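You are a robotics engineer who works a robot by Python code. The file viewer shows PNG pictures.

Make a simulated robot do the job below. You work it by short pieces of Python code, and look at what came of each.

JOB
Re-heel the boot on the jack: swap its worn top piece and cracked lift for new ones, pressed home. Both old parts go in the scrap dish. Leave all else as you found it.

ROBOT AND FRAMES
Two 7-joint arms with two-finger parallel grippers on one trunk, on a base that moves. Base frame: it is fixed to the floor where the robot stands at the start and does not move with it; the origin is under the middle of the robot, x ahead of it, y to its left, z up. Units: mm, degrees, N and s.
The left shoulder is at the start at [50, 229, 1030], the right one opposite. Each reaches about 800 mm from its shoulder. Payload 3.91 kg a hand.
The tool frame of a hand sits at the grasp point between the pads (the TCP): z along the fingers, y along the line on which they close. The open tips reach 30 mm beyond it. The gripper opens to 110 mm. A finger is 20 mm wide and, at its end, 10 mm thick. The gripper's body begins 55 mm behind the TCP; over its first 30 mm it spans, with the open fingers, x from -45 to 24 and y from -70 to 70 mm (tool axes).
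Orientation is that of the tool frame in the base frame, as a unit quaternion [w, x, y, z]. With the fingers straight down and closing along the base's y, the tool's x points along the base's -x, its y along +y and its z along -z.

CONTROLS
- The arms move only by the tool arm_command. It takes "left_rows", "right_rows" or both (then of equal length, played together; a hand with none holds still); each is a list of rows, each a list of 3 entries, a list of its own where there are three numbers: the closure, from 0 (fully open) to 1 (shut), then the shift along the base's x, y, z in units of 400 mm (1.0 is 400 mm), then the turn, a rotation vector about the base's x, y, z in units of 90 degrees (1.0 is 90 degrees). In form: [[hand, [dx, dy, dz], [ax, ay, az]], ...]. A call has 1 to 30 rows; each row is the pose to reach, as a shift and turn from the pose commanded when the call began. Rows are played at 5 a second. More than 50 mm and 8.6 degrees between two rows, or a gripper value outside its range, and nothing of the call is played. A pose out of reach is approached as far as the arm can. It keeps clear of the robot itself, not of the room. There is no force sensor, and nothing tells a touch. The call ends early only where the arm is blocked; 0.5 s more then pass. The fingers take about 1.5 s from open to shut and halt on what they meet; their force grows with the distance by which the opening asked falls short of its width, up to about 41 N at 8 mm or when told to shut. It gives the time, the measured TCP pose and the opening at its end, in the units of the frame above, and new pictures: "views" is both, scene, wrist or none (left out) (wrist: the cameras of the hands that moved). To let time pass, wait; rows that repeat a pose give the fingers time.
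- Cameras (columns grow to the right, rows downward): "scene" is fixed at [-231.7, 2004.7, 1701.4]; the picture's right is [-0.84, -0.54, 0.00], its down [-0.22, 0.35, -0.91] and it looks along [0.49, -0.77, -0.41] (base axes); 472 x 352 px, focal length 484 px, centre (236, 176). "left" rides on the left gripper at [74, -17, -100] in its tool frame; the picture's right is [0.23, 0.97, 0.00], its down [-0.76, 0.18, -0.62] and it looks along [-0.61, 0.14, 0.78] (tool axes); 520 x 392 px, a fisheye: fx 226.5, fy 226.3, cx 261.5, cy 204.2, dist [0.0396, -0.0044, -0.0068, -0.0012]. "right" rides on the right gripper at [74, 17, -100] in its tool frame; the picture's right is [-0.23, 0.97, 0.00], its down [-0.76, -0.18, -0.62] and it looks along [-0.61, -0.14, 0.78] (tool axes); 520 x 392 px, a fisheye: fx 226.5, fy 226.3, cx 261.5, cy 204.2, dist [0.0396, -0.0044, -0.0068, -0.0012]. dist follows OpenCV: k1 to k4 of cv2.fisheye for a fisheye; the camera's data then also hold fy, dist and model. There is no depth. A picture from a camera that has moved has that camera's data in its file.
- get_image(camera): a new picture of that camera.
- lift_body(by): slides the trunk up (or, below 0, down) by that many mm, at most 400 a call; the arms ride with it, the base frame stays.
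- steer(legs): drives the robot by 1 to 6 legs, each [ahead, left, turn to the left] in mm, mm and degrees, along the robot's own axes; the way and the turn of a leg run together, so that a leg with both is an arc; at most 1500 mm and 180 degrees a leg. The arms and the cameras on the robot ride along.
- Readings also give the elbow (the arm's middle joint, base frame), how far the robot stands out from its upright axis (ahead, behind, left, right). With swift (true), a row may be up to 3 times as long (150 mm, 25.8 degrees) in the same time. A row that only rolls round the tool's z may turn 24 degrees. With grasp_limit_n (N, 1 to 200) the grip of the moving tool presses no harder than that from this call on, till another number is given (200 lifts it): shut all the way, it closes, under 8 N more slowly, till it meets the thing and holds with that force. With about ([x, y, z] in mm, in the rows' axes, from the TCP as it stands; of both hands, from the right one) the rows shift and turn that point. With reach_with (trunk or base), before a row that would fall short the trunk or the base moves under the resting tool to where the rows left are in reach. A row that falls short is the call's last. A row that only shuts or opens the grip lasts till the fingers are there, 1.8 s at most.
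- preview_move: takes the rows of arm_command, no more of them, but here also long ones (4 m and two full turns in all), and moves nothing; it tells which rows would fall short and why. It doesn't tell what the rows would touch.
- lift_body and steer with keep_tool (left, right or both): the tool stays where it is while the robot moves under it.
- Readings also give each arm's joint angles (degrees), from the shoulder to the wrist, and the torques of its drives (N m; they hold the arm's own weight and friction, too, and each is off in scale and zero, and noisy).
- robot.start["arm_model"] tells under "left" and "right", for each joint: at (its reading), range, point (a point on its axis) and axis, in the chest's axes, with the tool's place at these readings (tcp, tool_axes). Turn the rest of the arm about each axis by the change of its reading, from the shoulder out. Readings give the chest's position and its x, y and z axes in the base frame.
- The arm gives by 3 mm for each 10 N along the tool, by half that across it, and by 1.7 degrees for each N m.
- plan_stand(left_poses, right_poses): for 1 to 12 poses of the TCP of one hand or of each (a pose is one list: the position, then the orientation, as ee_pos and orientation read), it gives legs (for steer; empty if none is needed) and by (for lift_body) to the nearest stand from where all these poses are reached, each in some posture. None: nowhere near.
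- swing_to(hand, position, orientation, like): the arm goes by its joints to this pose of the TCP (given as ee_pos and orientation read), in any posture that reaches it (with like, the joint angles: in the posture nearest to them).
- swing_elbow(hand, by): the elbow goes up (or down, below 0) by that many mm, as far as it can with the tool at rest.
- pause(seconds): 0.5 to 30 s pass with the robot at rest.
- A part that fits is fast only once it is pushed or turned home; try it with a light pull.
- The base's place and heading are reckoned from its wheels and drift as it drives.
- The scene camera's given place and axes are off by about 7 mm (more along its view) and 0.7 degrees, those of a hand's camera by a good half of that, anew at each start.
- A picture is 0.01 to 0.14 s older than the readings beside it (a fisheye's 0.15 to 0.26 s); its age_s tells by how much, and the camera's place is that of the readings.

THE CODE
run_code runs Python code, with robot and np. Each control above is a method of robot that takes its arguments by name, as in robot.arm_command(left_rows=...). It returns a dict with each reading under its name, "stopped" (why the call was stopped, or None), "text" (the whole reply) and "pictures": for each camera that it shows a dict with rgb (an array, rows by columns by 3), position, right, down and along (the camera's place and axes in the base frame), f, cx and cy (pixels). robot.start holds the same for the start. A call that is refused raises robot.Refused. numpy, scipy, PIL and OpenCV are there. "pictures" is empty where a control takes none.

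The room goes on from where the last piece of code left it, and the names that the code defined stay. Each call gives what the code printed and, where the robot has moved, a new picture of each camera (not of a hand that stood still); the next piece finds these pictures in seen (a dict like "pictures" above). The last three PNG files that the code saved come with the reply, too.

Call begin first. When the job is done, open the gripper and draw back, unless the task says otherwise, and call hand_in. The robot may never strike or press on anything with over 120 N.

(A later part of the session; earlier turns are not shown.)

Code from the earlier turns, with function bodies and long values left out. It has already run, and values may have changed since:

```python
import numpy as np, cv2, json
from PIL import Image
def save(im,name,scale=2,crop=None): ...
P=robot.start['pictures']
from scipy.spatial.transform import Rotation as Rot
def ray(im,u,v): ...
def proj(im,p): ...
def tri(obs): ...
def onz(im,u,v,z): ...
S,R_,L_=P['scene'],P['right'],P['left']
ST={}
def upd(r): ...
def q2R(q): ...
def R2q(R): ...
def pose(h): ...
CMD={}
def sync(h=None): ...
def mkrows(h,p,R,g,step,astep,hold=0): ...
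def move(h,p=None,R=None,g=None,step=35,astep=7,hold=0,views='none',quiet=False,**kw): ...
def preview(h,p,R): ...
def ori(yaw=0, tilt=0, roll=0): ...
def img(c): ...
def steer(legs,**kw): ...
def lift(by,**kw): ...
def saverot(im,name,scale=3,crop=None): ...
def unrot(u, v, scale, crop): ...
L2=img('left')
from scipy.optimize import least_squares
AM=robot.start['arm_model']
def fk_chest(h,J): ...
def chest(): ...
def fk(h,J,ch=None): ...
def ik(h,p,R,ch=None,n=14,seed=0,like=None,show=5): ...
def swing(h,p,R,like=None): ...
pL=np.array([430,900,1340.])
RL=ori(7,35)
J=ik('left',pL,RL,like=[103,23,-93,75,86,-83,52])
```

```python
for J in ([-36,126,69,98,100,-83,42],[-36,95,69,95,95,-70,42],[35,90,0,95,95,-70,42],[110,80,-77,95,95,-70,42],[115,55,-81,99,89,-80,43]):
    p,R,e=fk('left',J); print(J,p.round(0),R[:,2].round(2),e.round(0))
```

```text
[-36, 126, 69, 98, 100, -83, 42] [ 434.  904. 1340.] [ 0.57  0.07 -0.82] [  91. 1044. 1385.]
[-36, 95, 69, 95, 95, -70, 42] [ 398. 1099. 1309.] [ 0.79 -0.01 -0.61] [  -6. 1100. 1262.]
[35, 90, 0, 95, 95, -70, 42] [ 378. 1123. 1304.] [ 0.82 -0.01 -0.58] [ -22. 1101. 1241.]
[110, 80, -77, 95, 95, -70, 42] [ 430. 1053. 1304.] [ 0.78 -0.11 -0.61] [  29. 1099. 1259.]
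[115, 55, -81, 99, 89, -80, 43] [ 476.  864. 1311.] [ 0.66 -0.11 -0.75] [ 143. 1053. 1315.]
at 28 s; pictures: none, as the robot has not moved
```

```python
for J in ([-36,95,69,95,95,-70,42],[35,88,0,95,95,-70,42],[110,75,-77,95,95,-70,42]):
    p,R,e=fk('left',J)
    try: swing('left',p,Rot.from_matrix(R),J)
    except robot.Refused as ex: print('ref',ex); break
ik('right',np.array([620,500,1380.]),ori(25,35))
preview('right',[620,500,1380.],ori(25,35))
```

```text
left swung [398.5, 1097.9, 1308.4] [-6.5, 97.2, 35.8, 95.1, 98.7, -65.7, 41.4] 29.9
left swung [384.4, 1117.1, 1296.1] [26.7, 102.2, -5.3, 94.9, 109.7, -55.5, 38.4] 31.6
left swung [451.1, 1013.3, 1310.3] [102.5, 74.4, -68.3, 95.4, 92.9, -71.7, 42.6] 35.0
  J [119.  19. -83.  52.  92. -86.  17.] err 0.0 margin 29.0 elbow [ 325.  285. 1383.]
  J [112.  17. -65.  52.  76. -94.  17.] err 0.2 margin 21.0 elbow [ 341.  296. 1354.]
  J [ 106.   14.  -49.   52.   62. -101.   14.] err 0.2 margin 14.0 elbow [ 352.  315. 1329.]
  J [ 121.   20.  -88.   52.  -84.   84. -163.] err 0.1 margin 9.0 elbow [ 320.  284. 1390.]
  J [142. -23. 141.  52.  58.  73. 149.] err 0.1 margin 0.0 elbow [ 232.  469. 1454.]
every row is in reach
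at 35 s; pictures: scene, left
```

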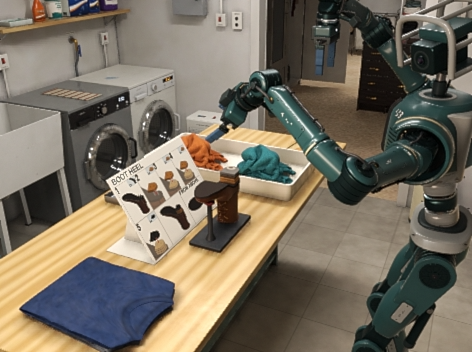

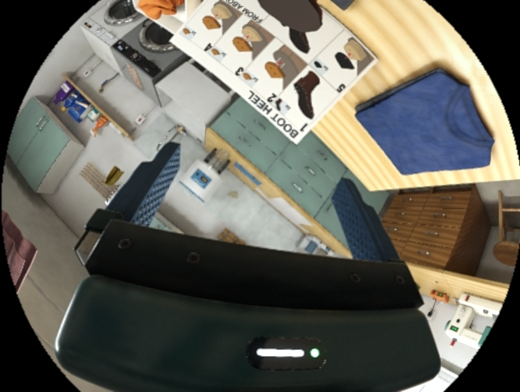

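```python
move('right',[660,500,1380.],ori(25,35))
R2=img('right'); saverot(R2,'a.png',3,(0,0,520,260))
```

```text
right at [ 652.8  501.6 1380.5] err [-7.2  1.6  0.5] rot err [-0.3  0.5 -0.2] w 110.1 J [119.7, 10.4, -84.8, 32.5, -86.6, 85.9, -173.2] t 38.1
at 38 s; pictures: scene, right, a.png
```

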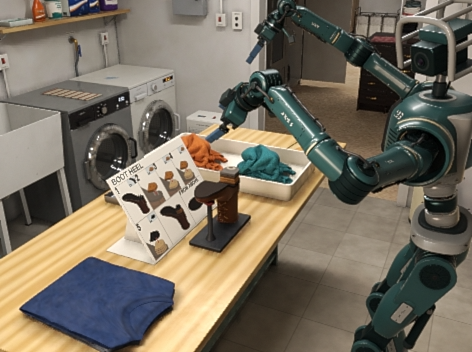

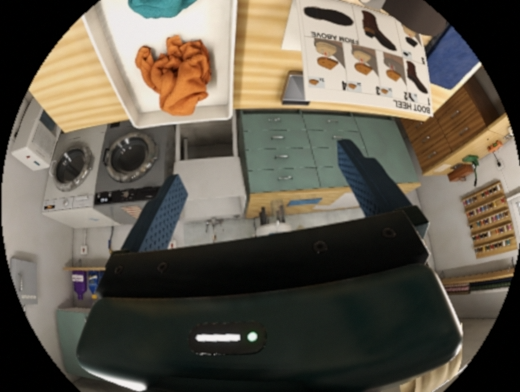

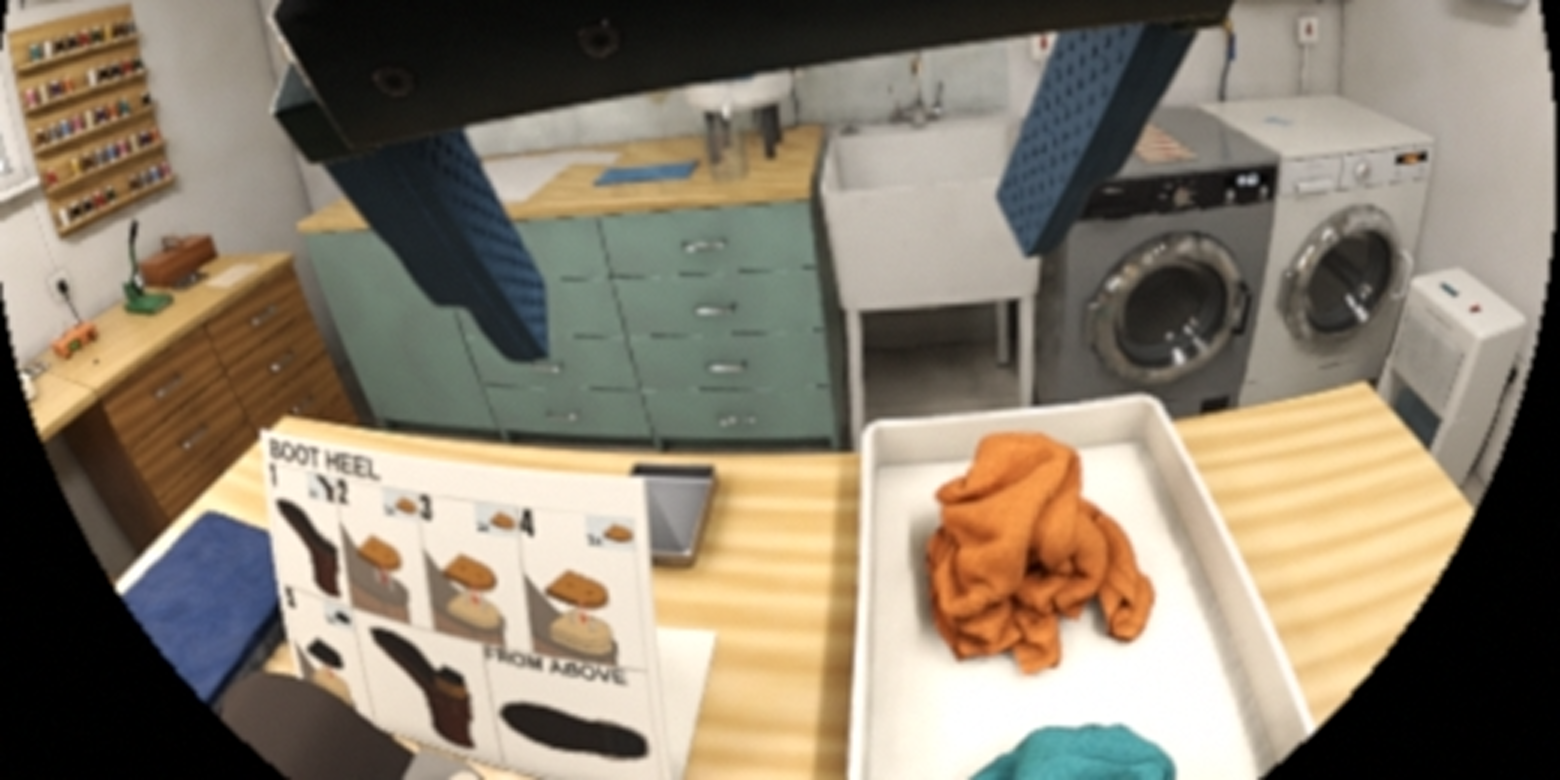

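```python
cr=(0,0,520,260)
for n,uv,z in [('dish near R',(692,560),865),('dish far R',(715,467),865),('dish far L',(633,467),865),('table far',(800,453),840),('table FL',(283,417),840),('table FR',(1366,382),840),
   ('green foot1',(660,448),0),('green foot2',(835,448),0),('green foot3',(505,442),0),('green foot4',(385,428),0),('dehum top1',(1415,278),600),('dehum top2',(1490,340),600),('sink bot',(848,308),550),('brown top',(292,257),850),('brown top2',(100,395),850),('green top',(810,198),880),('cardfoot',(715,632),840),('tray FL',(868,425),905),('tray FR',(1155,397),905)]:
    print(n,onz(R2,*unrot(*uv,3,cr),z))
print(tri([(R2,*unrot(715,467,3,cr)),(P['right'],170+843/3,90+487/3)]))
print(tri([(R2,*unrot(692,560,3,cr)),(P['right'],170+866/3,90+420/3)]))
print(tri([(R2,*unrot(633,467,3,cr)),(P['right'],170+893/3,90+476/3),(S,90+73/5,110+425/5)]))
for yaw in (7,187):
  r=robot.plan_stand(right_poses=[[1060,800,900]+R2q(ori(yaw,30))]); print(r['text'])
```

```text
dish near R [956.9 730.5 865. ]
dish far R [1099.8  751.6  865. ]
dish far L [1083.3  853.2  865. ]
table far [1162.6  664.2  840. ]
table FL [1050.5 1546.1  840. ]
table FR [1251.  -115.3  840. ]
green foot1 [2031.7 1400.7    0. ]
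green foot2 [2095.2  845.5    0. ]
green foot3 [1950.6 1966.3    0. ]
green foot4 [1889.6 2523.9    0. ]
dehum top1 [1918.3 -731.5  600. ]
dehum top2 [1609.2 -764.9  600. ]
sink bot [2014.9  751.7  550. ]
brown top [1638.3 2264.1  850. ]
brown top2 [ 899.6 2150.3  850. ]
green top [1943.5  800.4  880. ]
cardfoot [889.8 688.9 840. ]
tray FL [1145.9  573.3  905. ]
tray FR [1186.3  235.3  905. ]
(array([1132. ,  772.9,  827. ]), [5.4, 5.4])
(array([982.5, 753.6, 822.1]), [6.7, 6.7])
(array([1107.5,  864.2,  850.3]), [7.4, 4.2, 8.9])
legs: [[300.0, 75.0, 0.0], [0.0, 0.0, 90.0]]
by: -300.0
legs: None
by: None
at 38 s; pictures: scene
```

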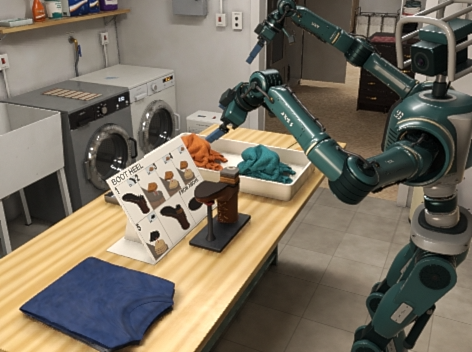

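```python
sync('right')
pR=np.array([520,420,1350.]); RR=ori(15,60)
move('right',pR,RR)
J=ik('right',pR,RR,like=[105,40,-75,85,85,-60,30])
try: swing('right',pR,RR,J)
except robot.Refused as ex: print('ref',ex)
```

```text
right at [ 517.3  419.3 1349.6] err [-2.7 -0.7 -0.4] rot err [0.5 0.  0. ] w 110.1 J [119.9, 54.5, -83.4, 112.5, -109.2, 74.1, -125.3] t 39.7
  J [113.  53. -76. 112.  68. -78.  53.] err 0.0 margin 32.0 elbow [ 266.  124. 1314.]
right swung [519.2, 419.5, 1348.4] [139.8, 53.1, -108.4, 112.4, 76.9, -62.3, 58.2] 44.4
at 44 s; pictures: scene, right
```

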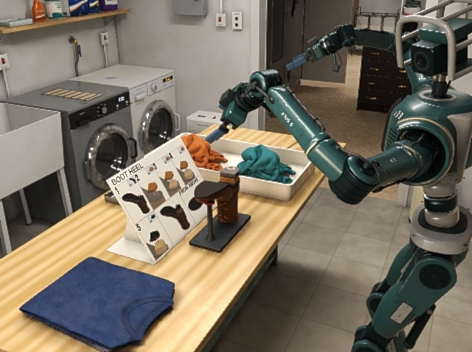

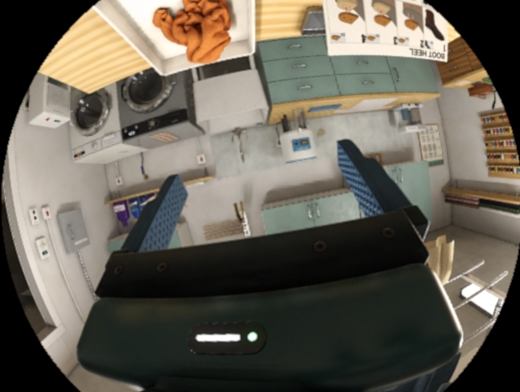

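```python
r=steer([[85,0,0]])
for h in ('left','right'):
  for yaw in (-83,97):
    for z in (1050,1130):
        print(h,yaw,z); ik(h,np.array([612,735.,z]),ori(yaw,0),show=2)
```

```text
clock: 45.8
left_ee_pos: [535.8, 1024.0, 1310.4]
left_orientation: [0.398, -0.206, 0.876, -0.179]
left_width: 109.8
left_joint angles: [106.2, 74.7, -72.4, 95.2, 93.8, -71.0, 42.4]
left_joint torques: [6.3, -1.96, 5.75, -0.82, -0.02, 0.84, 0.05]
left_elbow: [143.4, 1105.2, 1263.3]
right_ee_pos: [604.0, 429.6, 1348.8]
right_orientation: [0.496, -0.113, 0.858, 0.066]
right_width: 110.1
right_joint angles: [139.8, 53.0, -108.3, 112.2, 76.9, -62.2, 58.0]
right_joint torques: [11.49, -3.93, 7.76, -3.11, -0.65, 0.59, 0.0]
right_elbow: [304.9, 129.4, 1381.9]
trunk travel left (down, up): [-451.0, 52.0]
robot x, y, heading: [62.5, 568.1, 7.2]
stands out: [561.0, 295.0, 583.0, 533.0]
chest position: [63.1, 568.0, 1230.6]
chest axes: [[0.9922, 0.1243, -0.0007], [-0.1243, 0.9922, 0.0], [0.0007, 0.0001, 1.0]]
left -83 1050
  J [ 94.  18. -96.  67.  96. -87. -42.] err 0.0 margin 28.0 elbow [ 372.  916. 1252.]
  J [  99.   18. -104.   67.  -78.   83.  137.] err 0.0 margin 32.0 elbow [ 371.  913. 1271.]
left -83 1130
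  J [104.  17. -98.  64. 104. -93. -44.] err 0.0 margin 22.0 elbow [ 367.  909. 1301.]
  J [ 109.   16. -107.   64.  -69.   88.  135.] err 0.0 margin 27.0 elbow [ 363.  903. 1322.]
left 97 1050
  J [  97.   18. -101.   66.  -80.   85.  -43.] err 0.0 margin 30.0 elbow [ 372.  914. 1265.]
  J [ 95.  18. -97.  67.  97. -87. 138.] err 0.0 margin 28.0 elbow [ 372.  916. 1255.]
left 97 1130
  J [ 107.   16. -104.   64.  -71.   90.  -45.] err 0.0 margin 25.0 elbow [ 364.  905. 1315.]
  J [ 105.   17. -100.   64.  105.  -92.  136.] err 0.0 margin 23.0 elbow [ 366.  908. 1306.]
right -83 1050
  J [ 91. -23. -91.  19. -88.  90. -48.] err 1.6 margin 0.0 elbow [ 399.  520. 1236.]
  J [ 91. -23. -88.  19.  88. -91. 132.] err 1.6 margin 0.0 elbow [ 399.  520. 1234.]
right -83 1130
  J [100. -23. -90.  18. -83.  97. -48.] err 6.6 margin 0.0 elbow [ 395.  519. 1278.]
  J [100. -23. -90.  18.  96. -97. 132.] err 6.6 margin 0.0 elbow [ 395.  519. 1278.]
right 97 1050
  J [ 91. -23. -88.  19.  88. -91. -48.] err 1.6 margin 0.0 elbow [ 399.  520. 1234.]
  J [ 91. -23. -91.  19. -88.  90. 132.] err 1.6 margin 0.0 elbow [ 399.  520. 1236.]
right 97 1130
  J [100. -23. -89.  18.  96. -97. -48.] err 6.6 margin 0.0 elbow [ 395.  519. 1278.]
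  J [100. -23. -90.  18. -83.  97. 132.] err 6.6 margin 0.0 elbow [ 395.  519. 1278.]
at 46 s; pictures: scene, right, left
```

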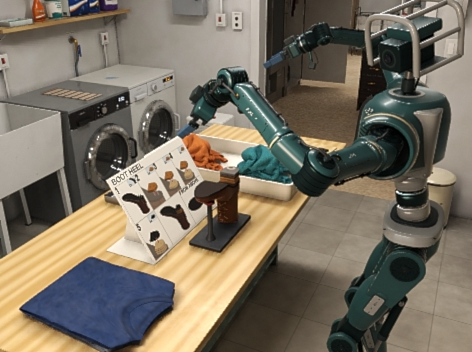

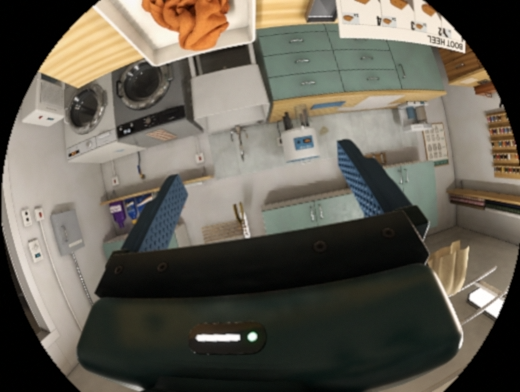

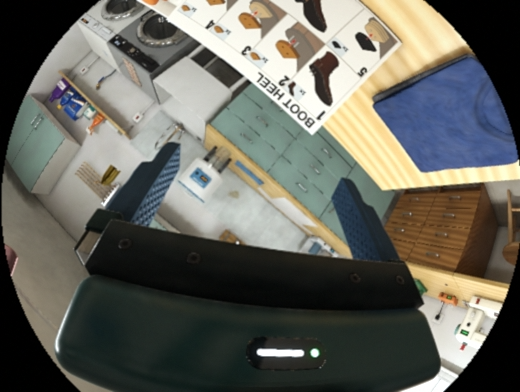

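```python
VIEWS=[]
def snap(h,tag=''):
    r=robot.get_image(camera=h); im=dict(r['pictures'][h]); 
    im['tcp']=pose(h); im['cmd']=CMD[h]; im['hand']=h; im['tag']=tag; im['J']=list(ST[h+'_joint angles']); im['w']=ST[h+'_width']; im['chest']=chest()
    VIEWS.append(im); return im
def camR(im): return np.array([im['right'],im['down'],im['along']]).T
def chk(im):
    p,R=im['tcp']; pc,Rc=im['cmd']
    print('   cam in tool(meas)',R.inv().apply(im['position']-p).round(1),'(cmd)',Rc.inv().apply(im['position']-pc).round(1), 'along',Rc.inv().apply(im['along']).round(4))
move('left',[560,900,1250],ori(-30,20))
for p,R in [([612,740,1160],ori(-83,0)),([612,740,1090],ori(-83,0)),([612,740,1100],ori(-40,0)),([612,740,1100],ori(7,0)),([612,740,1100],ori(55,0)),([612,740,1100],ori(97,0))]:
    move('left',p,R,hold=2); chk(snap('left'))
def mosaic(ims,name,crop=(110,0,420,240),scale=1.6,cols=3):
    t=[cv2.resize(np.ascontiguousarray(i['rgb'][crop[1]:crop[3],crop[0]:crop[2]]),None,fx=scale,fy=scale,interpolation=cv2.INTER_CUBIC) for i in ims]
    while len(t)%cols: t.append(np.zeros_like(t[0]))
    Image.fromarray(np.vstack([np.hstack(t[i:i+cols]) for i in range(0,len(t),cols)]).astype(np.uint8)).save(name)
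mosaic(VIEWS,'a.png')
```

```text
left at [ 560.   899.8 1251.8] err [ 0.  -0.2  1.8] rot err [0.  0.3 0.2] w 109.8 J [106.9, 49.6, -78.3, 83.2, 99.1, -95.7, -0.1] t 48.1
left at [ 611.1  741.3 1159.1] err [-0.9  1.3 -0.9] rot err [0.2 0.2 0.3] w 109.8 J [100.3, 17.1, -85.0, 62.1, 95.1, -101.8, -44.0] t 50.7
   cam in tool(meas) [  73.   -18.2 -101.2] (cmd) [  74.   -19.  -100.6] along [-0.6055  0.1408  0.7833]
left at [ 610.8  738.8 1088.3] err [-1.2 -1.2 -1.7] rot err [0.2 0.  0.3] w 109.8 J [94.7, 18.6, -88.6, 66.1, 92.9, -94.6, -42.3] t 51.6
   cam in tool(meas) [ 72.  -15.9 -99.5] (cmd) [ 70.6 -17.6 -98. ] along [-0.606   0.1423  0.7827]
left at [ 611.1  739.3 1099.1] err [-0.9 -0.7 -0.9] rot err [-0.1  0.1  0. ] w 109.8 J [94.8, 18.6, -87.6, 65.9, 92.6, -95.5, 0.4] t 53.7
   cam in tool(meas) [  72.4  -17.8 -101.9] (cmd) [  72.5  -18.6 -101.1] along [-0.6055  0.1415  0.7832]
left at [ 610.4  738.2 1100.2] err [-1.6 -1.8  0.2] rot err [-0.   0.1  0.1] w 109.8 J [96.3, 18.6, -89.1, 65.9, 94.4, -95.2, 47.6] t 55.5
   cam in tool(meas) [  73.8  -17.1 -100.6] (cmd) [  75.4  -18.9 -100.9] along [-0.6056  0.1437  0.7827]
left at [ 611.   738.6 1100.9] err [-1.  -1.4  0.9] rot err [-0.2  0.   0.3] w 109.8 J [97.5, 18.5, -91.2, 65.6, 96.1, -94.1, 95.3] t 57.6
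   cam in tool(meas) [  73.8  -17.2 -100.3] (cmd) [  75.2  -17.5 -101.4] along [-0.6044  0.1445  0.7834]
left at [ 610.8  739.1 1100.5] err [-1.2 -0.9  0.5] rot err [-0.2 -0.   0.1] w 109.8 J [97.0, 18.7, -91.3, 66.0, 95.8, -93.5, 137.4] t 59.4
   cam in tool(meas) [ 74.1 -17.6 -99. ] (cmd) [ 74.6 -16.5 -99.7] along [-0.604   0.1422  0.7841]
at 59 s; pictures: scene, left, a.png
```

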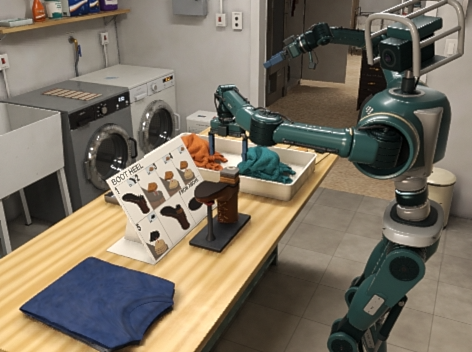

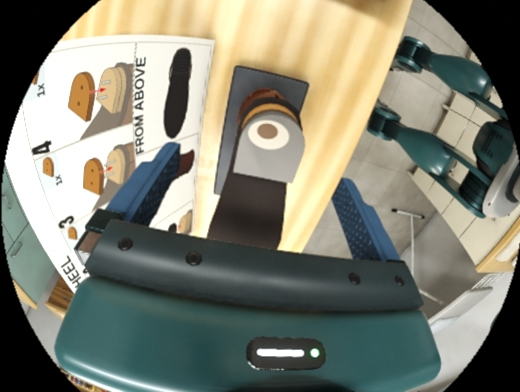

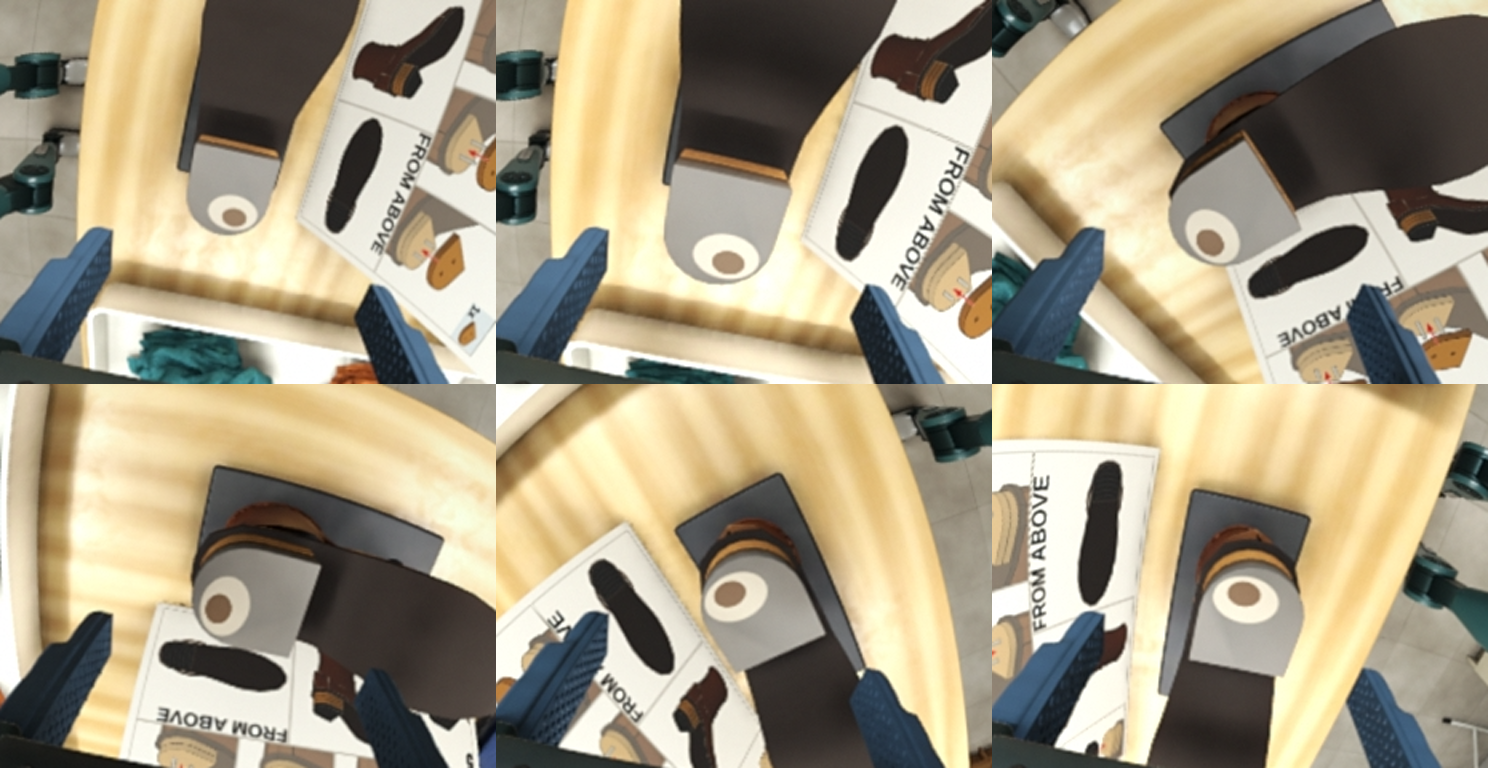

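```python
for p,R in [([600,720,1120],ori(60,25)),([580,740,1110],ori(7,35)),([640,800,1180],ori(7,10)),([620,790,1130],ori(-40,25)),([610,770,1100],ori(-83,25)),([610,760,1130],ori(-83,-12)),([611,735,1075],ori(-83,0))]:
    move('left',p,R,hold=2); chk(snap('left'))
mosaic(VIEWS[6:],'a.png',cols=4,scale=1.25)
```

```text
left at [ 598.7  720.3 1119.4] err [-1.3  0.3 -0.6] rot err [ 0.  -0.3 -0. ] w 109.8 J [104.4, 12.9, -100.1, 77.7, 82.4, -97.4, 115.2] t 61.2
   cam in tool(meas) [  73.2  -17.8 -101.8] (cmd) [  74.1  -16.1 -101.3] along [-0.6106  0.1404  0.7795]
left at [ 579.1  740.6 1112.2] err [-0.9  0.6  2.2] rot err [-0.1 -0.2 -0.2] w 109.8 J [106.6, 33.4, -103.4, 107.2, 67.3, -72.6, 78.8] t 63.3
   cam in tool(meas) [ 74.6 -17.4 -99.6] (cmd) [  74.4  -16.2 -101.7] along [-0.6106  0.1367  0.7801]
left at [ 638.7  800.5 1179.4] err [-1.3  0.5 -0.6] rot err [-0.   0.1 -0.1] w 109.8 J [108.0, 23.3, -96.2, 63.1, 97.9, -90.8, 39.2] t 64.8
   cam in tool(meas) [ 73.2 -19.2 -99.7] (cmd) [ 74.4 -18.4 -99.5] along [-0.6054  0.1405  0.7834]
left at [ 619.8  788.6 1130.7] err [-0.2 -1.4  0.7] rot err [-0.1  0.2 -0.2] w 109.8 J [98.1, 38.7, -89.4, 83.7, 96.7, -71.5, -2.0] t 66.8
   cam in tool(meas) [ 75.1 -18.5 -99.3] (cmd) [ 74.  -19.1 -99.8] along [-0.6065  0.1367  0.7833]
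left at [ 608.2  769.7 1100.9] err [-1.8 -0.3  0.9] rot err [ 0.   0.1 -0.1] w 109.8 J [91.1, 33.1, -84.1, 71.5, 108.5, -81.0, -52.2] t 68.9
   cam in tool(meas) [  72.9  -17.1 -100.2] (cmd) [  72.4  -18.7 -101.1] along [-0.6068  0.142   0.7821]
left at [ 607.9  759.3 1131.2] err [-2.1 -0.7  1.2] rot err [0.1 0.  0. ] w 109.8 J [104.8, 14.4, -99.7, 62.4, 97.0, -100.3, -44.1] t 70.8
   cam in tool(meas) [  72.7  -16.9 -100.3] (cmd) [  72.3  -19.1 -101.7] along [-0.6043  0.1415  0.7841]
left at [ 607.3  734.1 1076. ] err [-3.7 -0.9  1. ] rot err [ 0.1 -0.1 -0.2] w 109.8 J [97.2, 18.6, -95.6, 67.6, 97.5, -89.6, -41.6] t 71.8
   cam in tool(meas) [ 74.1 -15.9 -98.3] (cmd) [ 73.5 -19.6 -99.4] along [-0.6071  0.1416  0.7819]
at 72 s; pictures: scene, left, a.png
```

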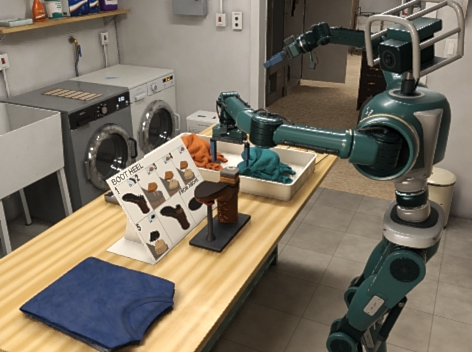

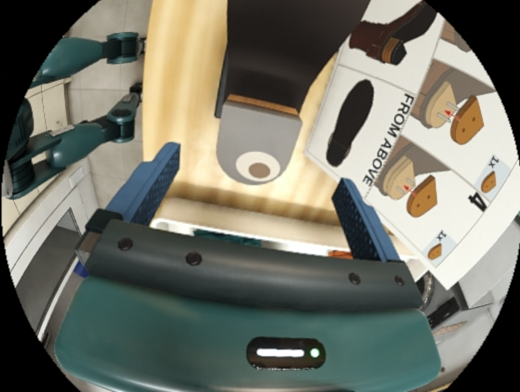

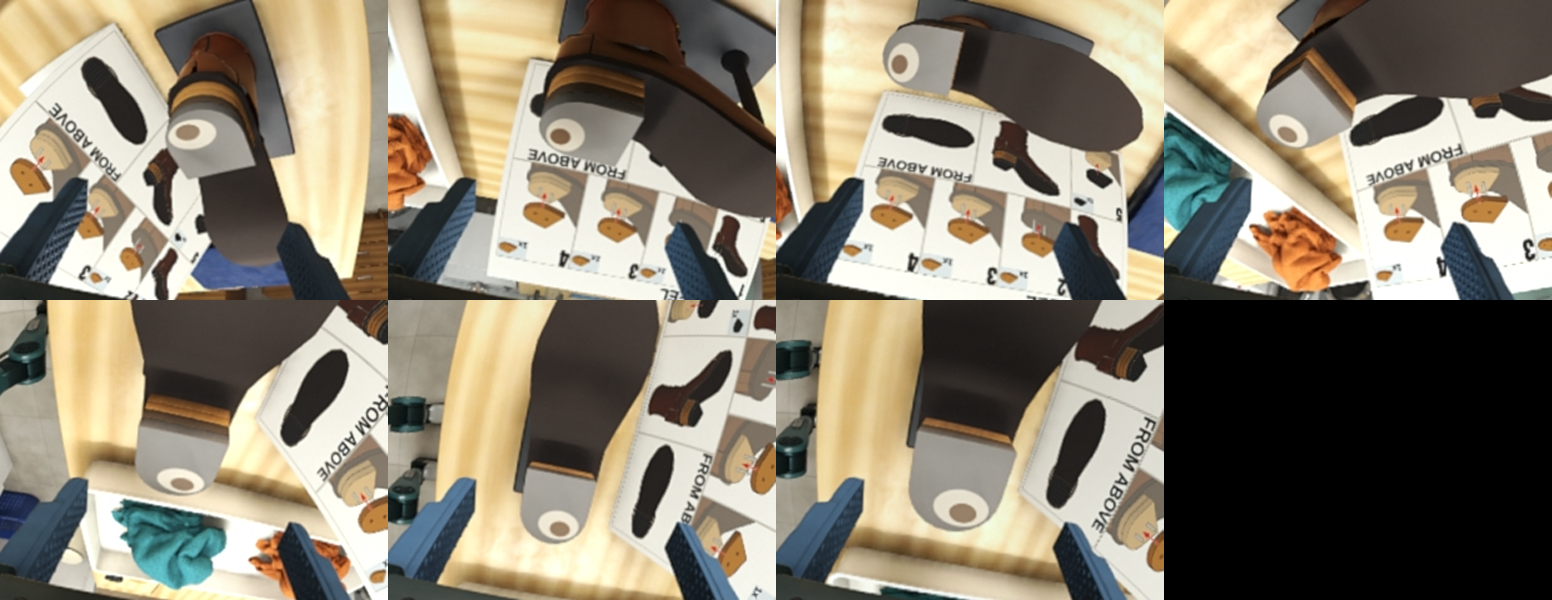

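```python
NOM={'left':(np.array([74.,-17,-100]),None),'right':(np.array([74.,17,-100]),None)}
for h in NOM:
    im=P[h]; Rt=q2R(robot.start[h+'_orientation'])
    sg=1 if h=='left' else -1
    M=np.array([[.226*sg,.974,0],[-.762,.177*sg,-.623],[-.607,.141*sg,.782]]).T
    U,_,Vt=np.linalg.svd(M); NOM[h]=(NOM[h][0],Rot.from_matrix(U@Vt))
    print(h,(Rt.inv()*Rot.from_matrix(camR(im))*NOM[h][1].inv()).as_rotvec(degrees=True).round(2))
def tcp_est(im):
    h=im['hand']; p,R=im['tcp']; t,Rm=NOM[h]
    R2=Rot.from_matrix(camR(im))*Rm.inv(); Rr=Rot.concatenate([R,R2]).mean()
    p2=np.array(im['position'])-Rr.apply(t)
    return (p+p2)/2,Rr
CAL={'left':np.zeros(6),'right':np.zeros(6)}
def cam(im,cal=None,dp=None,tcp=None):
    h=im['hand']; cal=CAL[h] if cal is None else cal
    p,R=tcp if tcp is not None else (im['est'] if 'est' in im else tcp_est(im))
    if dp is not None: p=p+dp[:3]; R=Rot.from_rotvec(dp[3:],degrees=True)*R
    t,Rm=NOM[h]; Rc=(R*Rot.from_rotvec(cal[3:],degrees=True)*Rm).as_matrix()
    d={k:im[k] for k in('f','fy','cx','cy','dist','model','rgb')}
    d.update(position=p+R.apply(t+cal[:3]),right=Rc[:,0],down=Rc[:,1],along=Rc[:,2]); return d
def rect(c,o,ex,ey,w,hh,res=1.0):
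    X,Y=np.meshgrid(np.arange(0,w,res),np.arange(0,hh,res))
    pts=o+X[...,None]*ex+Y[...,None]*ey
    uv=proj(c,pts).astype(np.float32)
    return cv2.remap(c['rgb'].astype(np.uint8),uv[...,0],uv[...,1],cv2.INTER_CUBIC),uv
def spot(im,guess):
    c=cam(im); u,v=proj(c,guess); g=cv2.resize(im['rgb'].astype(np.uint8),None,fx=4,fy=4,interpolation=cv2.INTER_CUBIC).astype(float)
    x0,y0=int(u*4)-120,int(v*4)-120; x0=max(x0,0); y0=max(y0,0); s=g[y0:y0+240,x0:x0+240]
    lum=s.mean(2); cream=(lum>175)
    n,lab,stt,cen=cv2.connectedComponentsWithStats((~cream).astype(np.uint8))
    best=None
    for i in range(1,n):
        x,y,w,hh,A=stt[i]
        if x>0 and y>0 and x+w<s.shape[1] and y+hh<s.shape[0] and A>400:
            col=s[lab==i].mean(0)
            if col[0]>col[2]+20 and (best is None or A>best[0]): best=(A,cen[i])
    if best is None: return None
    return (best[1]+[x0,y0]+.5)/4-.5
SP=[spot(im,np.array([612,722,1020.])) for im in VIEWS]
print([None if s is None else s.round(1).tolist() for s in SP])
print(tri([(cam(im),*s) for im,s in zip(VIEWS,SP) if s is not None]))
TL=np.array([810.6,1107.7,1086.4]); TR=np.array([857,691,1086.]); BL=np.array([656.2,1086.5,836])
ex=(TR-TL)/np.linalg.norm(TR-TL); ey=BL-TL; ey-=ex*(ey@ex); ey/=np.linalg.norm(ey)
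t=[rect(cam(im),TL-10*ex-10*ey,ex,ey,440,320,1.2)[0] for im in VIEWS[:12]]
Image.fromarray(np.vstack([np.hstack(t[i:i+4]) for i in range(0,12,4)])).save('a.png')
```

```text
left [ 0.04  0.03 -0.06]
right [-0.02  0.01 -0.01]
[[255.9, 135.5], [254.7, 163.8], [245.9, 151.3], [246.0, 139.9], [255.7, 130.9], [267.1, 130.8], [259.7, 105.5], [247.5, 108.6], [208.3, 51.0], [208.3, 107.2], [255.3, 147.1], [246.9, 182.8], [258.9, 170.1]]
(array([ 610.2,  725.7, 1027.3]), [0.7, 0.3, 1.0, 0.8, 0.5, 1.2, 2.1, 0.9, 1.2, 0.4, 0.3, 1.3, 1.0])
at 72 s; pictures: a.png
```

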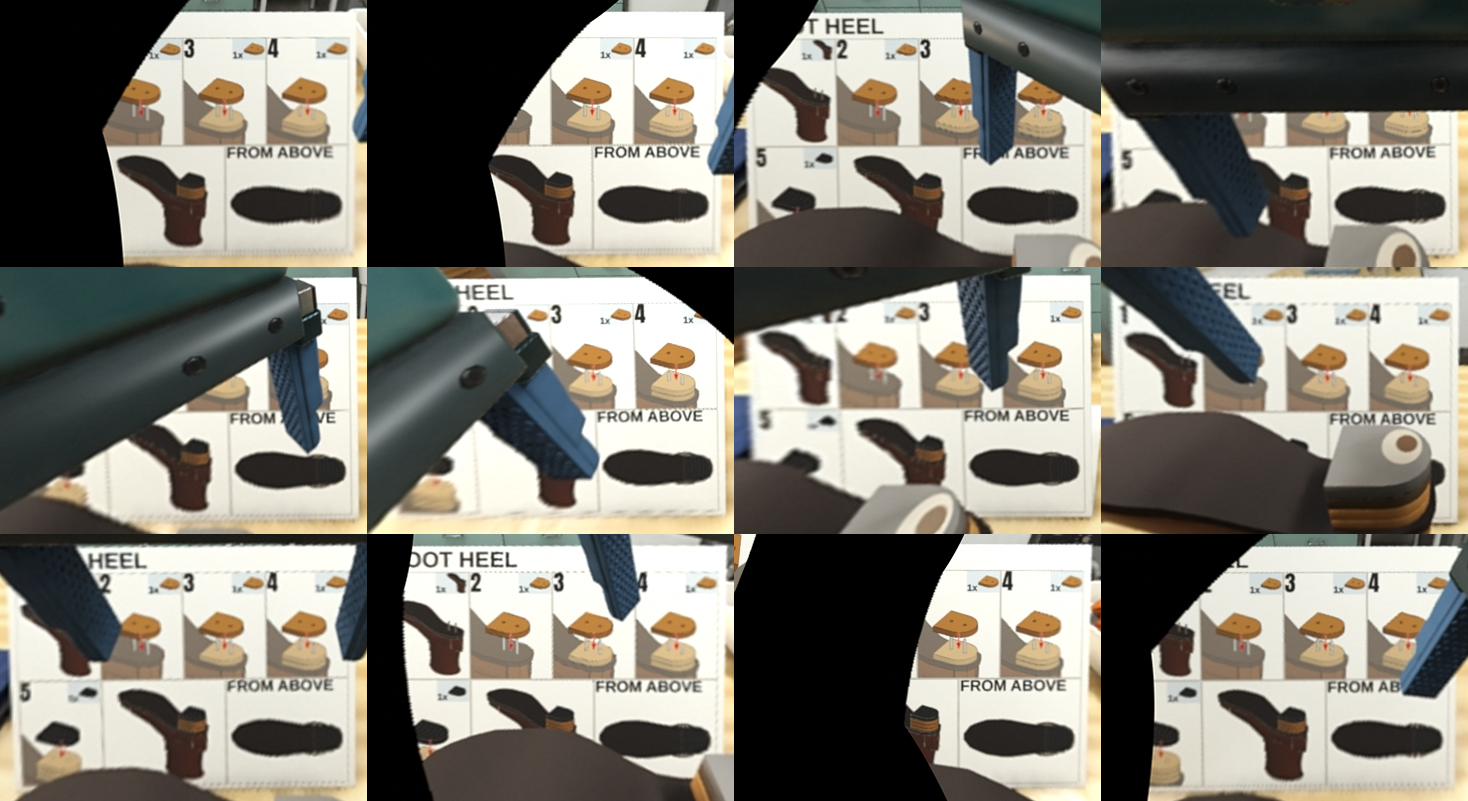

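```python
def card_tracks(views,ref,O,ex,ey,res=0.7,srch=16,hw=17):
    rs=[rect(cam(im),O,ex,ey,440,320,res) for im in views]
    gs=[cv2.GaussianBlur(cv2.cvtColor(r[0],cv2.COLOR_RGB2GRAY),(0,0),1.0) for r in rs]
    pts=cv2.goodFeaturesToTrack(gs[ref],70,0.03,22,blockSize=15).reshape(-1,2).astype(int)
    tracks=[]
    for x,y in pts:
        if min(x,y)<hw+srch+1 or x>gs[0].shape[1]-hw-srch-2 or y>gs[0].shape[0]-hw-srch-2: continue
        T=gs[ref][y-hw:y+hw+1,x-hw:x+hw+1]; tr={}
        for i,g in enumerate(gs):
            m=cv2.matchTemplate(g[y-hw-srch:y+hw+srch+1,x-hw-srch:x+hw+srch+1],T,cv2.TM_CCOEFF_NORMED)
            _,mx,_,(a,b)=cv2.minMaxLoc(m)
            if mx<0.93 or a in(0,2*srch) or b in(0,2*srch): continue
            da=.5*(m[b,a-1]-m[b,a+1])/(m[b,a-1]-2*m[b,a]+m[b,a+1]); db=.5*(m[b-1,a]-m[b+1,a])/(m[b-1,a]-2*m[b,a]+m[b+1,a])
            X=O+(x+a-srch+da)*res*ex+(y+b-srch+db)*res*ey
            tr[i]=proj(cam(views[i]),X)
        if len(tr)>=4: tracks.append((O+x*res*ex+y*res*ey,tr))
    return tracks
def BA(views,tracks,h,cal0=None,sp=0.7,sr=0.1):
    nv=len(views); npt=len(tracks)
    idx=[[k for k,t in enumerate(tracks) if i in t[1]] for i in range(nv)]
    obs=[np.array([tracks[k][1][i] for k in idx[i]]) for i in range(nv)]
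    base=[tcp_est(im) for im in views]
    def f(x):
        cal=x[:6]; dps=x[8:8+6*nv].reshape(nv,6); X=x[8+6*nv:].reshape(-1,3); r=[cal[:3]/3,cal[3:]/.3,x[6:8]/.01]
        for i in range(nv):
            r+= [dps[i,:3]/sp,dps[i,3:]/sr]
            if len(idx[i]): r.append(((proj(cam(views[i],cal,dps[i],base[i]),X[idx[i]])+x[6:8]-obs[i])/0.25).ravel())
        return np.concatenate(r)
    x0=np.r_[CAL[h],0,0,np.zeros(6*nv),np.array([t[0] for t in tracks]).ravel()]
    s=least_squares(f,x0,loss='soft_l1',f_scale=2,max_nfev=25)
    cov=np.linalg.inv(s.jac.T@s.jac)
    print('cal',s.x[:6].round(2),'sd',np.sqrt(np.diag(cov))[:6].round(2),'rms',np.sqrt(np.mean(s.fun**2)).round(2))
    dps=s.x[8:8+6*nv].reshape(nv,6)
    for im,b,d in zip(views,base,dps): im['est']=(b[0]+d[:3],Rot.from_rotvec(d[3:],degrees=True)*b[1])
    CAL[h]=s.x[:6]; return s.x[8+6*nv:].reshape(-1,3),dps
O=TL-10*ex-10*ey
for it in range(2):
    tr=card_tracks(VIEWS,8,O,ex,ey)
    tr.append((np.array([610.2,725.7,1027.3]),{i:s for i,s in enumerate(SP)}))
    print(len(tr),[sum(i in t[1] for t in tr) for i in range(len(VIEWS))])
    X,dps=BA(VIEWS,tr,'left')
    c=X[:-1].mean(0); n=np.linalg.svd(X[:-1]-c)[2][2]
    O=O-n*((O-c)@n); ex=ex-n*(ex@n); ex/=np.linalg.norm(ex); ey=ey-n*(ey@n); ey-=ex*(ey@ex); ey/=np.linalg.norm(ey)
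    print('spot',X[-1].round(2),'plane rms',((X[:-1]-c)@n).std().round(2),n.round(3))
print(dps.round(2))
for im in VIEWS: print((im['est'][0]-im['cmd'][0]).round(1),(im['est'][0]-im['tcp'][0]).round(1),(im['est'][0]-fk('left',im['J'],im['chest'])[0]).round(1),(im['est'][1]*im['cmd'][1].inv()).as_rotvec(degrees=True).round(2))
```

```text
51 [39, 35, 35, 21, 16, 31, 39, 30, 51, 41, 27, 40, 34]
cal [ 1.44 -0.92 -1.63 -0.38 -0.27 -0.2 ] sd [0.59 0.38 1.25 0.05 0.06 0.15] rms 0.74
spot [ 610.42  725.96 1027.46] plane rms 0.41 [ 0.858  0.106 -0.503]
52 [40, 35, 36, 21, 16, 33, 40, 31, 52, 42, 29, 41, 34]
cal [ 1.44 -0.91 -1.63 -0.38 -0.27 -0.19] sd [0.59 0.38 1.25 0.05 0.06 0.15] rms 0.7
spot [ 610.42  725.96 1027.52] plane rms 0.35 [ 0.858  0.106 -0.503]
[[-0.16  0.05 -0.86  0.   -0.08 -0.15]
 [-0.36  0.1  -0.04 -0.05  0.02 -0.05]
 [-0.13  0.98 -0.26 -0.04 -0.11  0.08]
 [ 0.27  0.47  0.1   0.01 -0.1  -0.31]
 [ 0.25  0.28  0.31  0.07 -0.08  0.01]
 [-0.04  0.52  0.54  0.15  0.06 -0.  ]
 [-0.93 -0.84  0.35 -0.22  0.34  0.17]
 [ 0.19 -0.69 -0.02 -0.14  0.02  0.19]
 [ 0.23 -0.89  0.75 -0.11 -0.02 -0.22]
 [-0.02  0.2   0.48  0.02 -0.01  0.27]
 [ 0.08 -1.05 -1.02 -0.03  0.02 -0.16]
 [ 0.14 -0.23 -0.29  0.05 -0.02  0.  ]
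 [ 0.35  0.98 -0.22  0.28  0.14  0.12]]
[-1.6  0.7 -1.1] [-0.7 -0.6 -0.2] [-0.3 -0.8 -0.2] [0.09 0.13 0.15]
[-0.9 -2.1 -2. ] [ 0.3 -0.9 -0.3] [-0.9 -1.6 -0.8] [0.04 0.07 0.22]
[-0.6 -0.5 -0.2] [0.3 0.2 0.7] [ 0.1 -0.7 -0.4] [-0.06  0.01  0.13]
[-1.2 -1.3  0.6] [0.4 0.5 0.4] [ 1.  -1.   0.9] [ 0.01 -0.02 -0.13]
[-0.6 -1.1  1.4] [0.4 0.3 0.5] [ 0.7 -1.   1.4] [-0.05  0.01  0.27]
[-0.9 -0.4  0.5] [0.3 0.5 0. ] [-0.2  1.3  0.3] [-0.03  0.05  0.12]
[-1.9 -0.7  0.8] [-0.6 -1.   1.4] [ 0.4 -1.1  0.7] [-0.11  0.05  0.17]
[-0.8 -0.3  1.9] [ 0.1 -0.9 -0.3] [ 0.1  0.  -0. ] [-0.24 -0.22 -0.01]
[-0.5 -1.4  0.1] [ 0.8 -1.9  0.7] [-0.7 -1.2 -1. ] [-0.1   0.1  -0.31]
[-1.  -1.5  0.7] [-0.8 -0.1 -0. ] [0.  0.8 0.3] [-0.09  0.16  0.08]
[-1.6 -1.8  0.2] [ 0.2 -1.5 -0.7] [ 0.3 -0.9  0.1] [-0.02  0.09 -0.14]
[-1.8 -1.5  0.9] [ 0.3 -0.8 -0.3] [ 1.1  0.4 -0.8] [ 0.2  -0.01  0.04]
[-2.8  0.2 -0. ] [ 0.9  1.1 -1. ] [ 1.7  1.3 -0.9] [0.33 0.06 0.01]
at 72 s; pictures: none, as the robot has not moved
```

```python
def topview(im,c,z,half=45,res=0.2,yaw=7.3,grid=10):
    # picture: up = +u (away from the robot), left = +v
    U=np.array([np.cos(np.radians(yaw)),np.sin(np.radians(yaw)),0]); V=np.array([-U[1],U[0],0])
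    o=np.array([c[0],c[1],z])+half*U+half*V
    a,_=rect(cam(im) if 'hand' in im else im,o,-V,-U,2*half,2*half,res); a=a.copy()
    if grid:
        for k in np.arange(-(half//grid)*grid,half,grid):
            for l in np.arange(-(half//grid)*grid,half,grid):
                cv2.circle(a,(int(round((half+k)/res)),int(round((half+l)/res))),2 if (k==0 and l==0) else 1,(255,0,0) if k==0 or l==0 else (0,160,255),-1)
    return a
def tile(t,name,cols=3):
    t=list(t)
    while len(t)%cols: t.append(np.zeros_like(t[0]))
    Image.fromarray(np.vstack([np.hstack(t[i:i+cols]) for i in range(0,len(t),cols)]).astype(np.uint8)).save(name)
tile([topview(VIEWS[i],[607,738],1027.2) for i in (1,2,3,5,7,12)],'a.png')
```

```text
at 72 s; pictures: a.png
```

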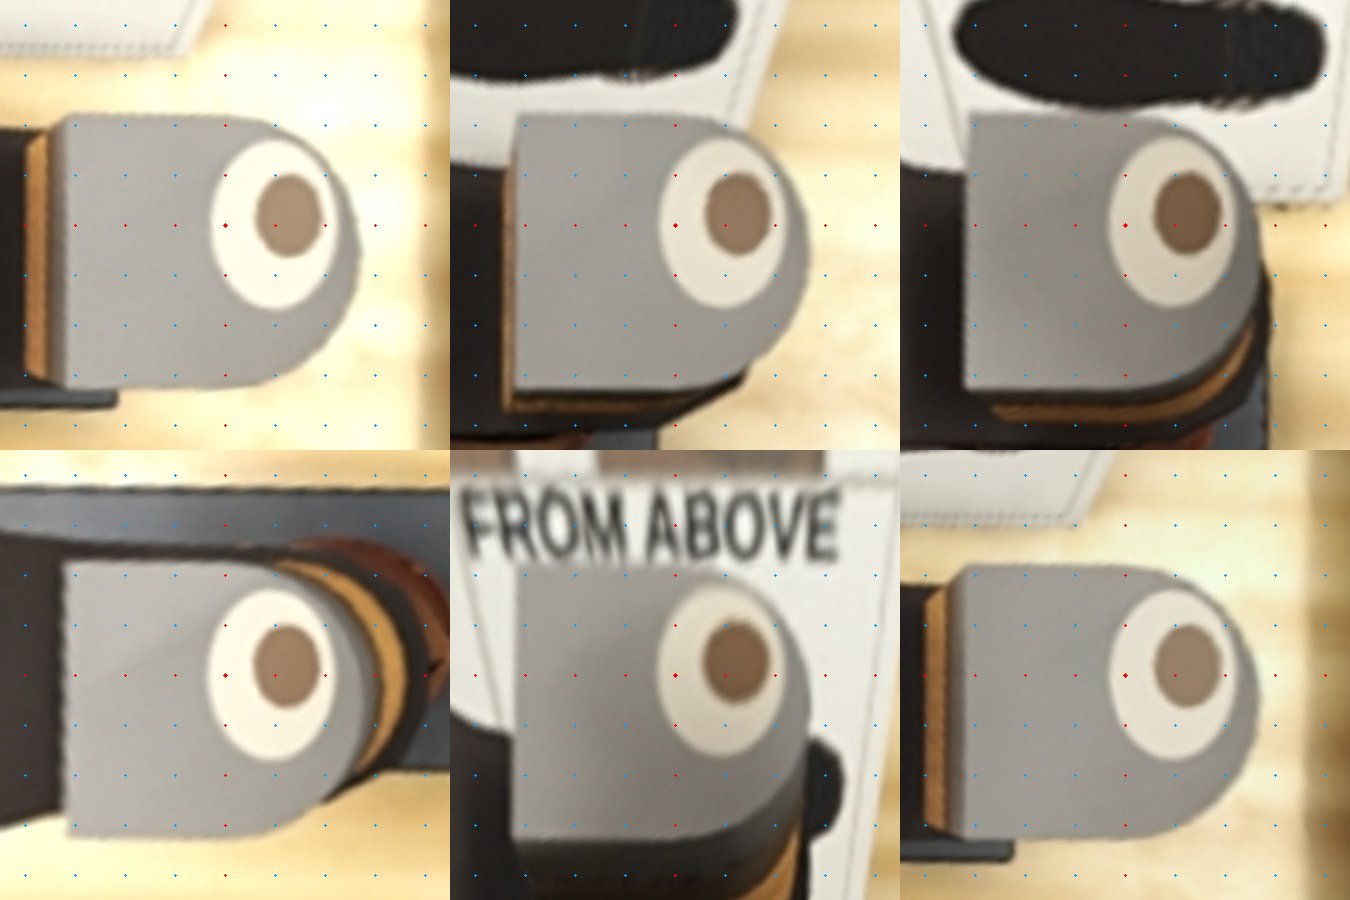

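```python
def UV(yaw):
    U=np.array([np.cos(np.radians(yaw)),np.sin(np.radians(yaw)),0]); return U,np.array([-U[1],U[0],0])
U,V=UV(7.3); Z=np.array([0,0,1.])
HC=np.array([601.5,739.7,1027.3])
def sideview(im,o,ex,w=80,top=15,bot=45,res=0.15):
    # o: reference point on the plane; ex: picture's right
    a,_=rect(cam(im) if 'hand' in im else im,o-ex*w/2+Z*top,ex,-Z,w,top+bot,res); a=a.copy()
    for k in np.arange(-bot,top+.1,5):
        y=int(round((top-k)/res)); cv2.line(a,(0,y),(14 if k%10==0 else 7,y),(255,0,0),1)
        if k%10==0: cv2.putText(a,'%d'%k,(16,y+4),0,.4,(255,0,0))
        for l in np.arange(-(w//20)*10,w/2,10): cv2.circle(a,(int(round((w/2+l)/res)),y),1,(0,200,255) if l else (255,0,0),-1)
    return a
def gam(a,g=0.6): return (255*(a/255.)**g).astype(np.uint8)
tile([gam(sideview(VIEWS[7],HC-27.45*U,-V)),gam(sideview(VIEWS[10],HC+29.4*V,-U)),gam(sideview(VIEWS[9],HC+29.4*V,-U)),gam(sideview(VIEWS[6],HC-27.45*U,-V))],'a.png',2)
def toolpts(im,pts):
    c=cam(im,tcp=(np.zeros(3),Rot.identity())); return proj(c,np.array(pts,float))
im=VIEWS[-1]; a=cv2.resize(im['rgb'].astype(np.uint8),None,fx=5,fy=5,interpolation=cv2.INTER_CUBIC)
for u,v in toolpts(im,[[x,y,z] for x in(-10,10) for y in(-55,55,-65,65) for z in (30,)]+[[x,y,z] for x in(-10,10) for y in(-55,55) for z in (20,10,0)]):
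    cv2.circle(a,(int((u+.5)*5),int((v+.5)*5)),3,(255,0,0),-1)
Image.fromarray(gam(a[600:1250,600:2000])).save('b.png')
```

```text
at 72 s; pictures: a.png, b.png
```

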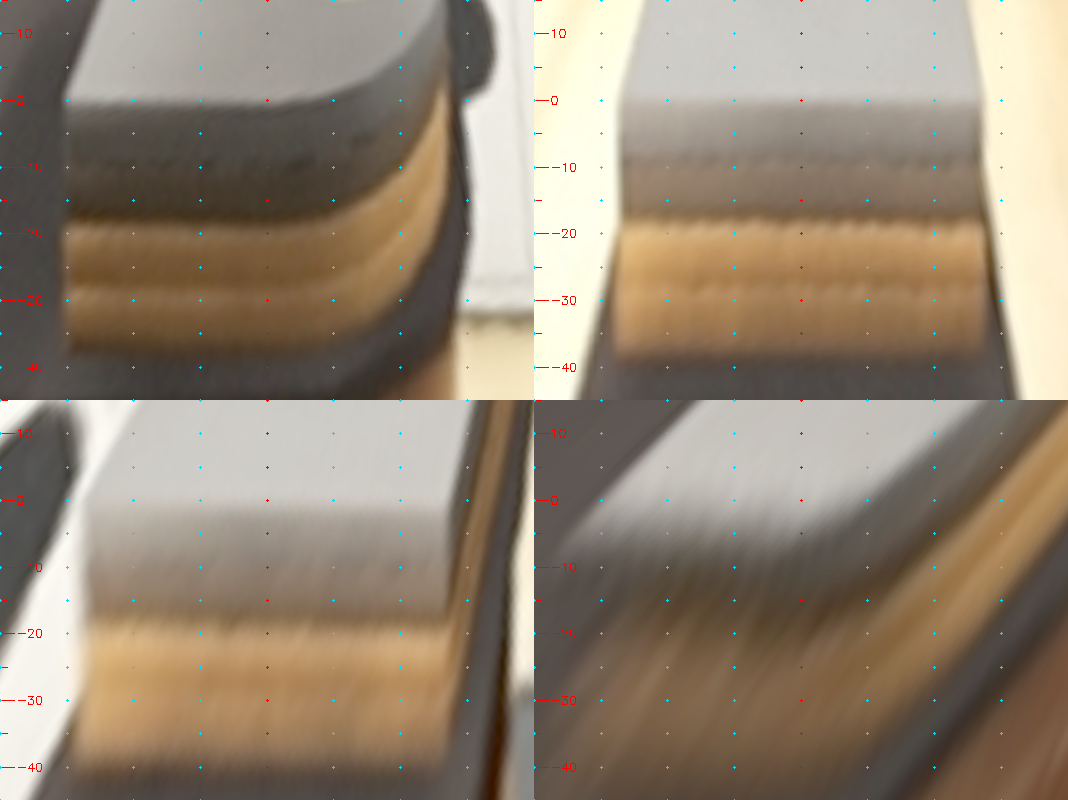

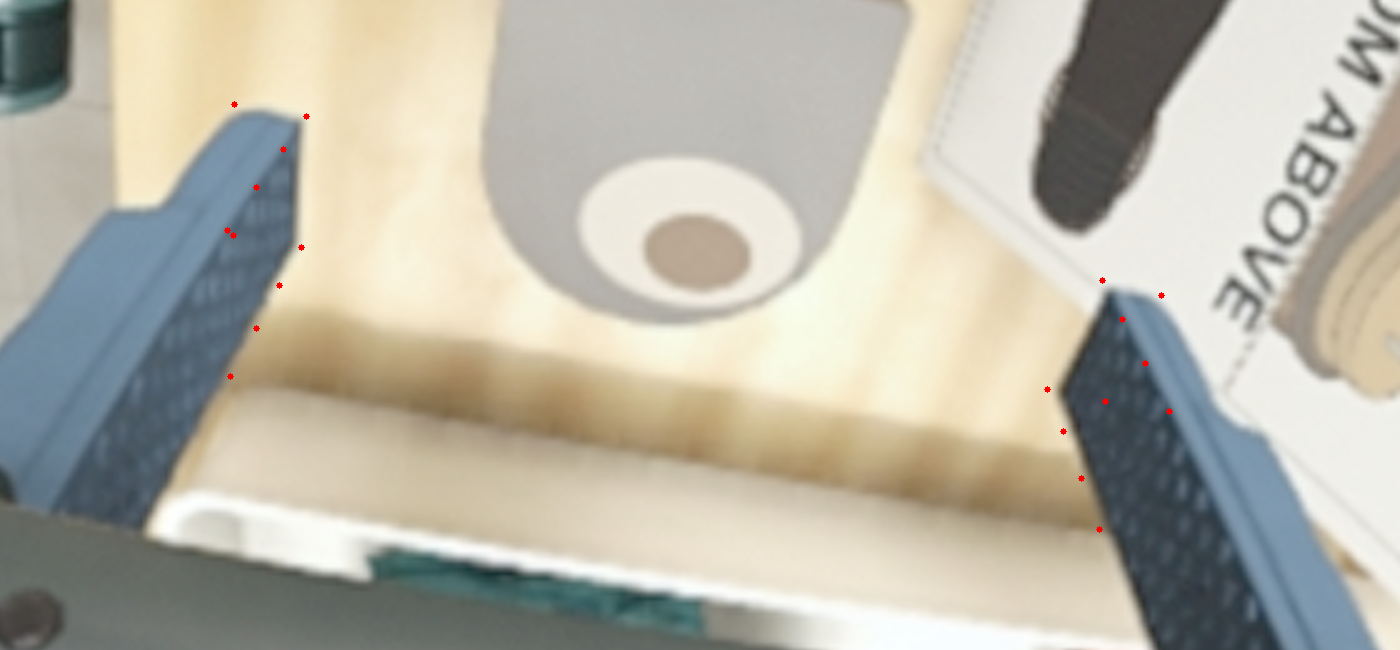

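```python
move('left',[603,740,1085],ori(-82.7,0),g=0.5,hold=6); F2=snap('left')
move('left',g=0.25,hold=5); F3=snap('left')
a=cv2.resize(F2['rgb'].astype(np.uint8),None,fx=6,fy=6,interpolation=cv2.INTER_CUBIC)
w=F2['w']/2
for u,v in toolpts(F2,[[x,y,z] for x in(-10,10) for y in(-w,w) for z in (30,20,10,0)]):
    cv2.circle(a,(int((u+.5)*6),int((v+.5)*6)),2,(255,0,0),-1)
Image.fromarray(gam(a[720:1440,1020:2100])).save('b.png')
for pp,rr in [([520,680,1075],ori(30,60)),([510,700,1080],ori(20,65)),([530,660,1075],ori(45,65))]:
    print(pp, np.array(pp)+rr.apply([74,17,-100])); ik('right',np.array(pp,float),rr,show=2)
```

```text
left at [ 602.1  740.2 1086.2] err [-0.9  0.2  1.2] rot err [0.  0.  0.2] w 54.9 J [98.2, 20.6, -95.0, 70.3, 97.9, -90.6, -40.3] t 73.2
left at [ 602.1  740.2 1086.1] err [-0.9  0.2  1.1] rot err [-0.   0.   0.2] w 82.2 J [98.2, 20.6, -95.0, 70.3, 97.9, -90.6, -40.3] t 75.0
[520, 680, 1075] [ 404.45706006  632.92116168 1060.91412012]
  J [ 66.  18. -79. 118.  14. -82.  70.] err 0.0 margin 26.0 elbow [ 423.  307. 1109.]
  J [ 52.  14. -67. 118.   7. -85.  56.] err 0.1 margin 26.0 elbow [ 391.  323. 1048.]
[510, 700, 1080] [ 389.63287021  674.28096971 1055.19504993]
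  J [ 48.   4. -69. 114.  -9. -93.  60.] err 0.0 margin 22.0 elbow [ 375.  372. 1028.]
  J [ 107.    1. -117.  114. -150.   81.  -60.] err 0.0 margin 14.0 elbow [ 435.  396. 1312.]
[530, 660, 1075] [ 431.77966485  585.82129541 1050.19504993]
  J [ 54.  27. -68. 120.  17. -61.  49.] err 0.0 margin 24.0 elbow [ 388.  251. 1069.]
  J [ 42.  22. -55. 120.  17. -65.  36.] err 0.0 margin 24.0 elbow [ 357.  275. 1020.]
at 75 s; pictures: scene, left, b.png
```

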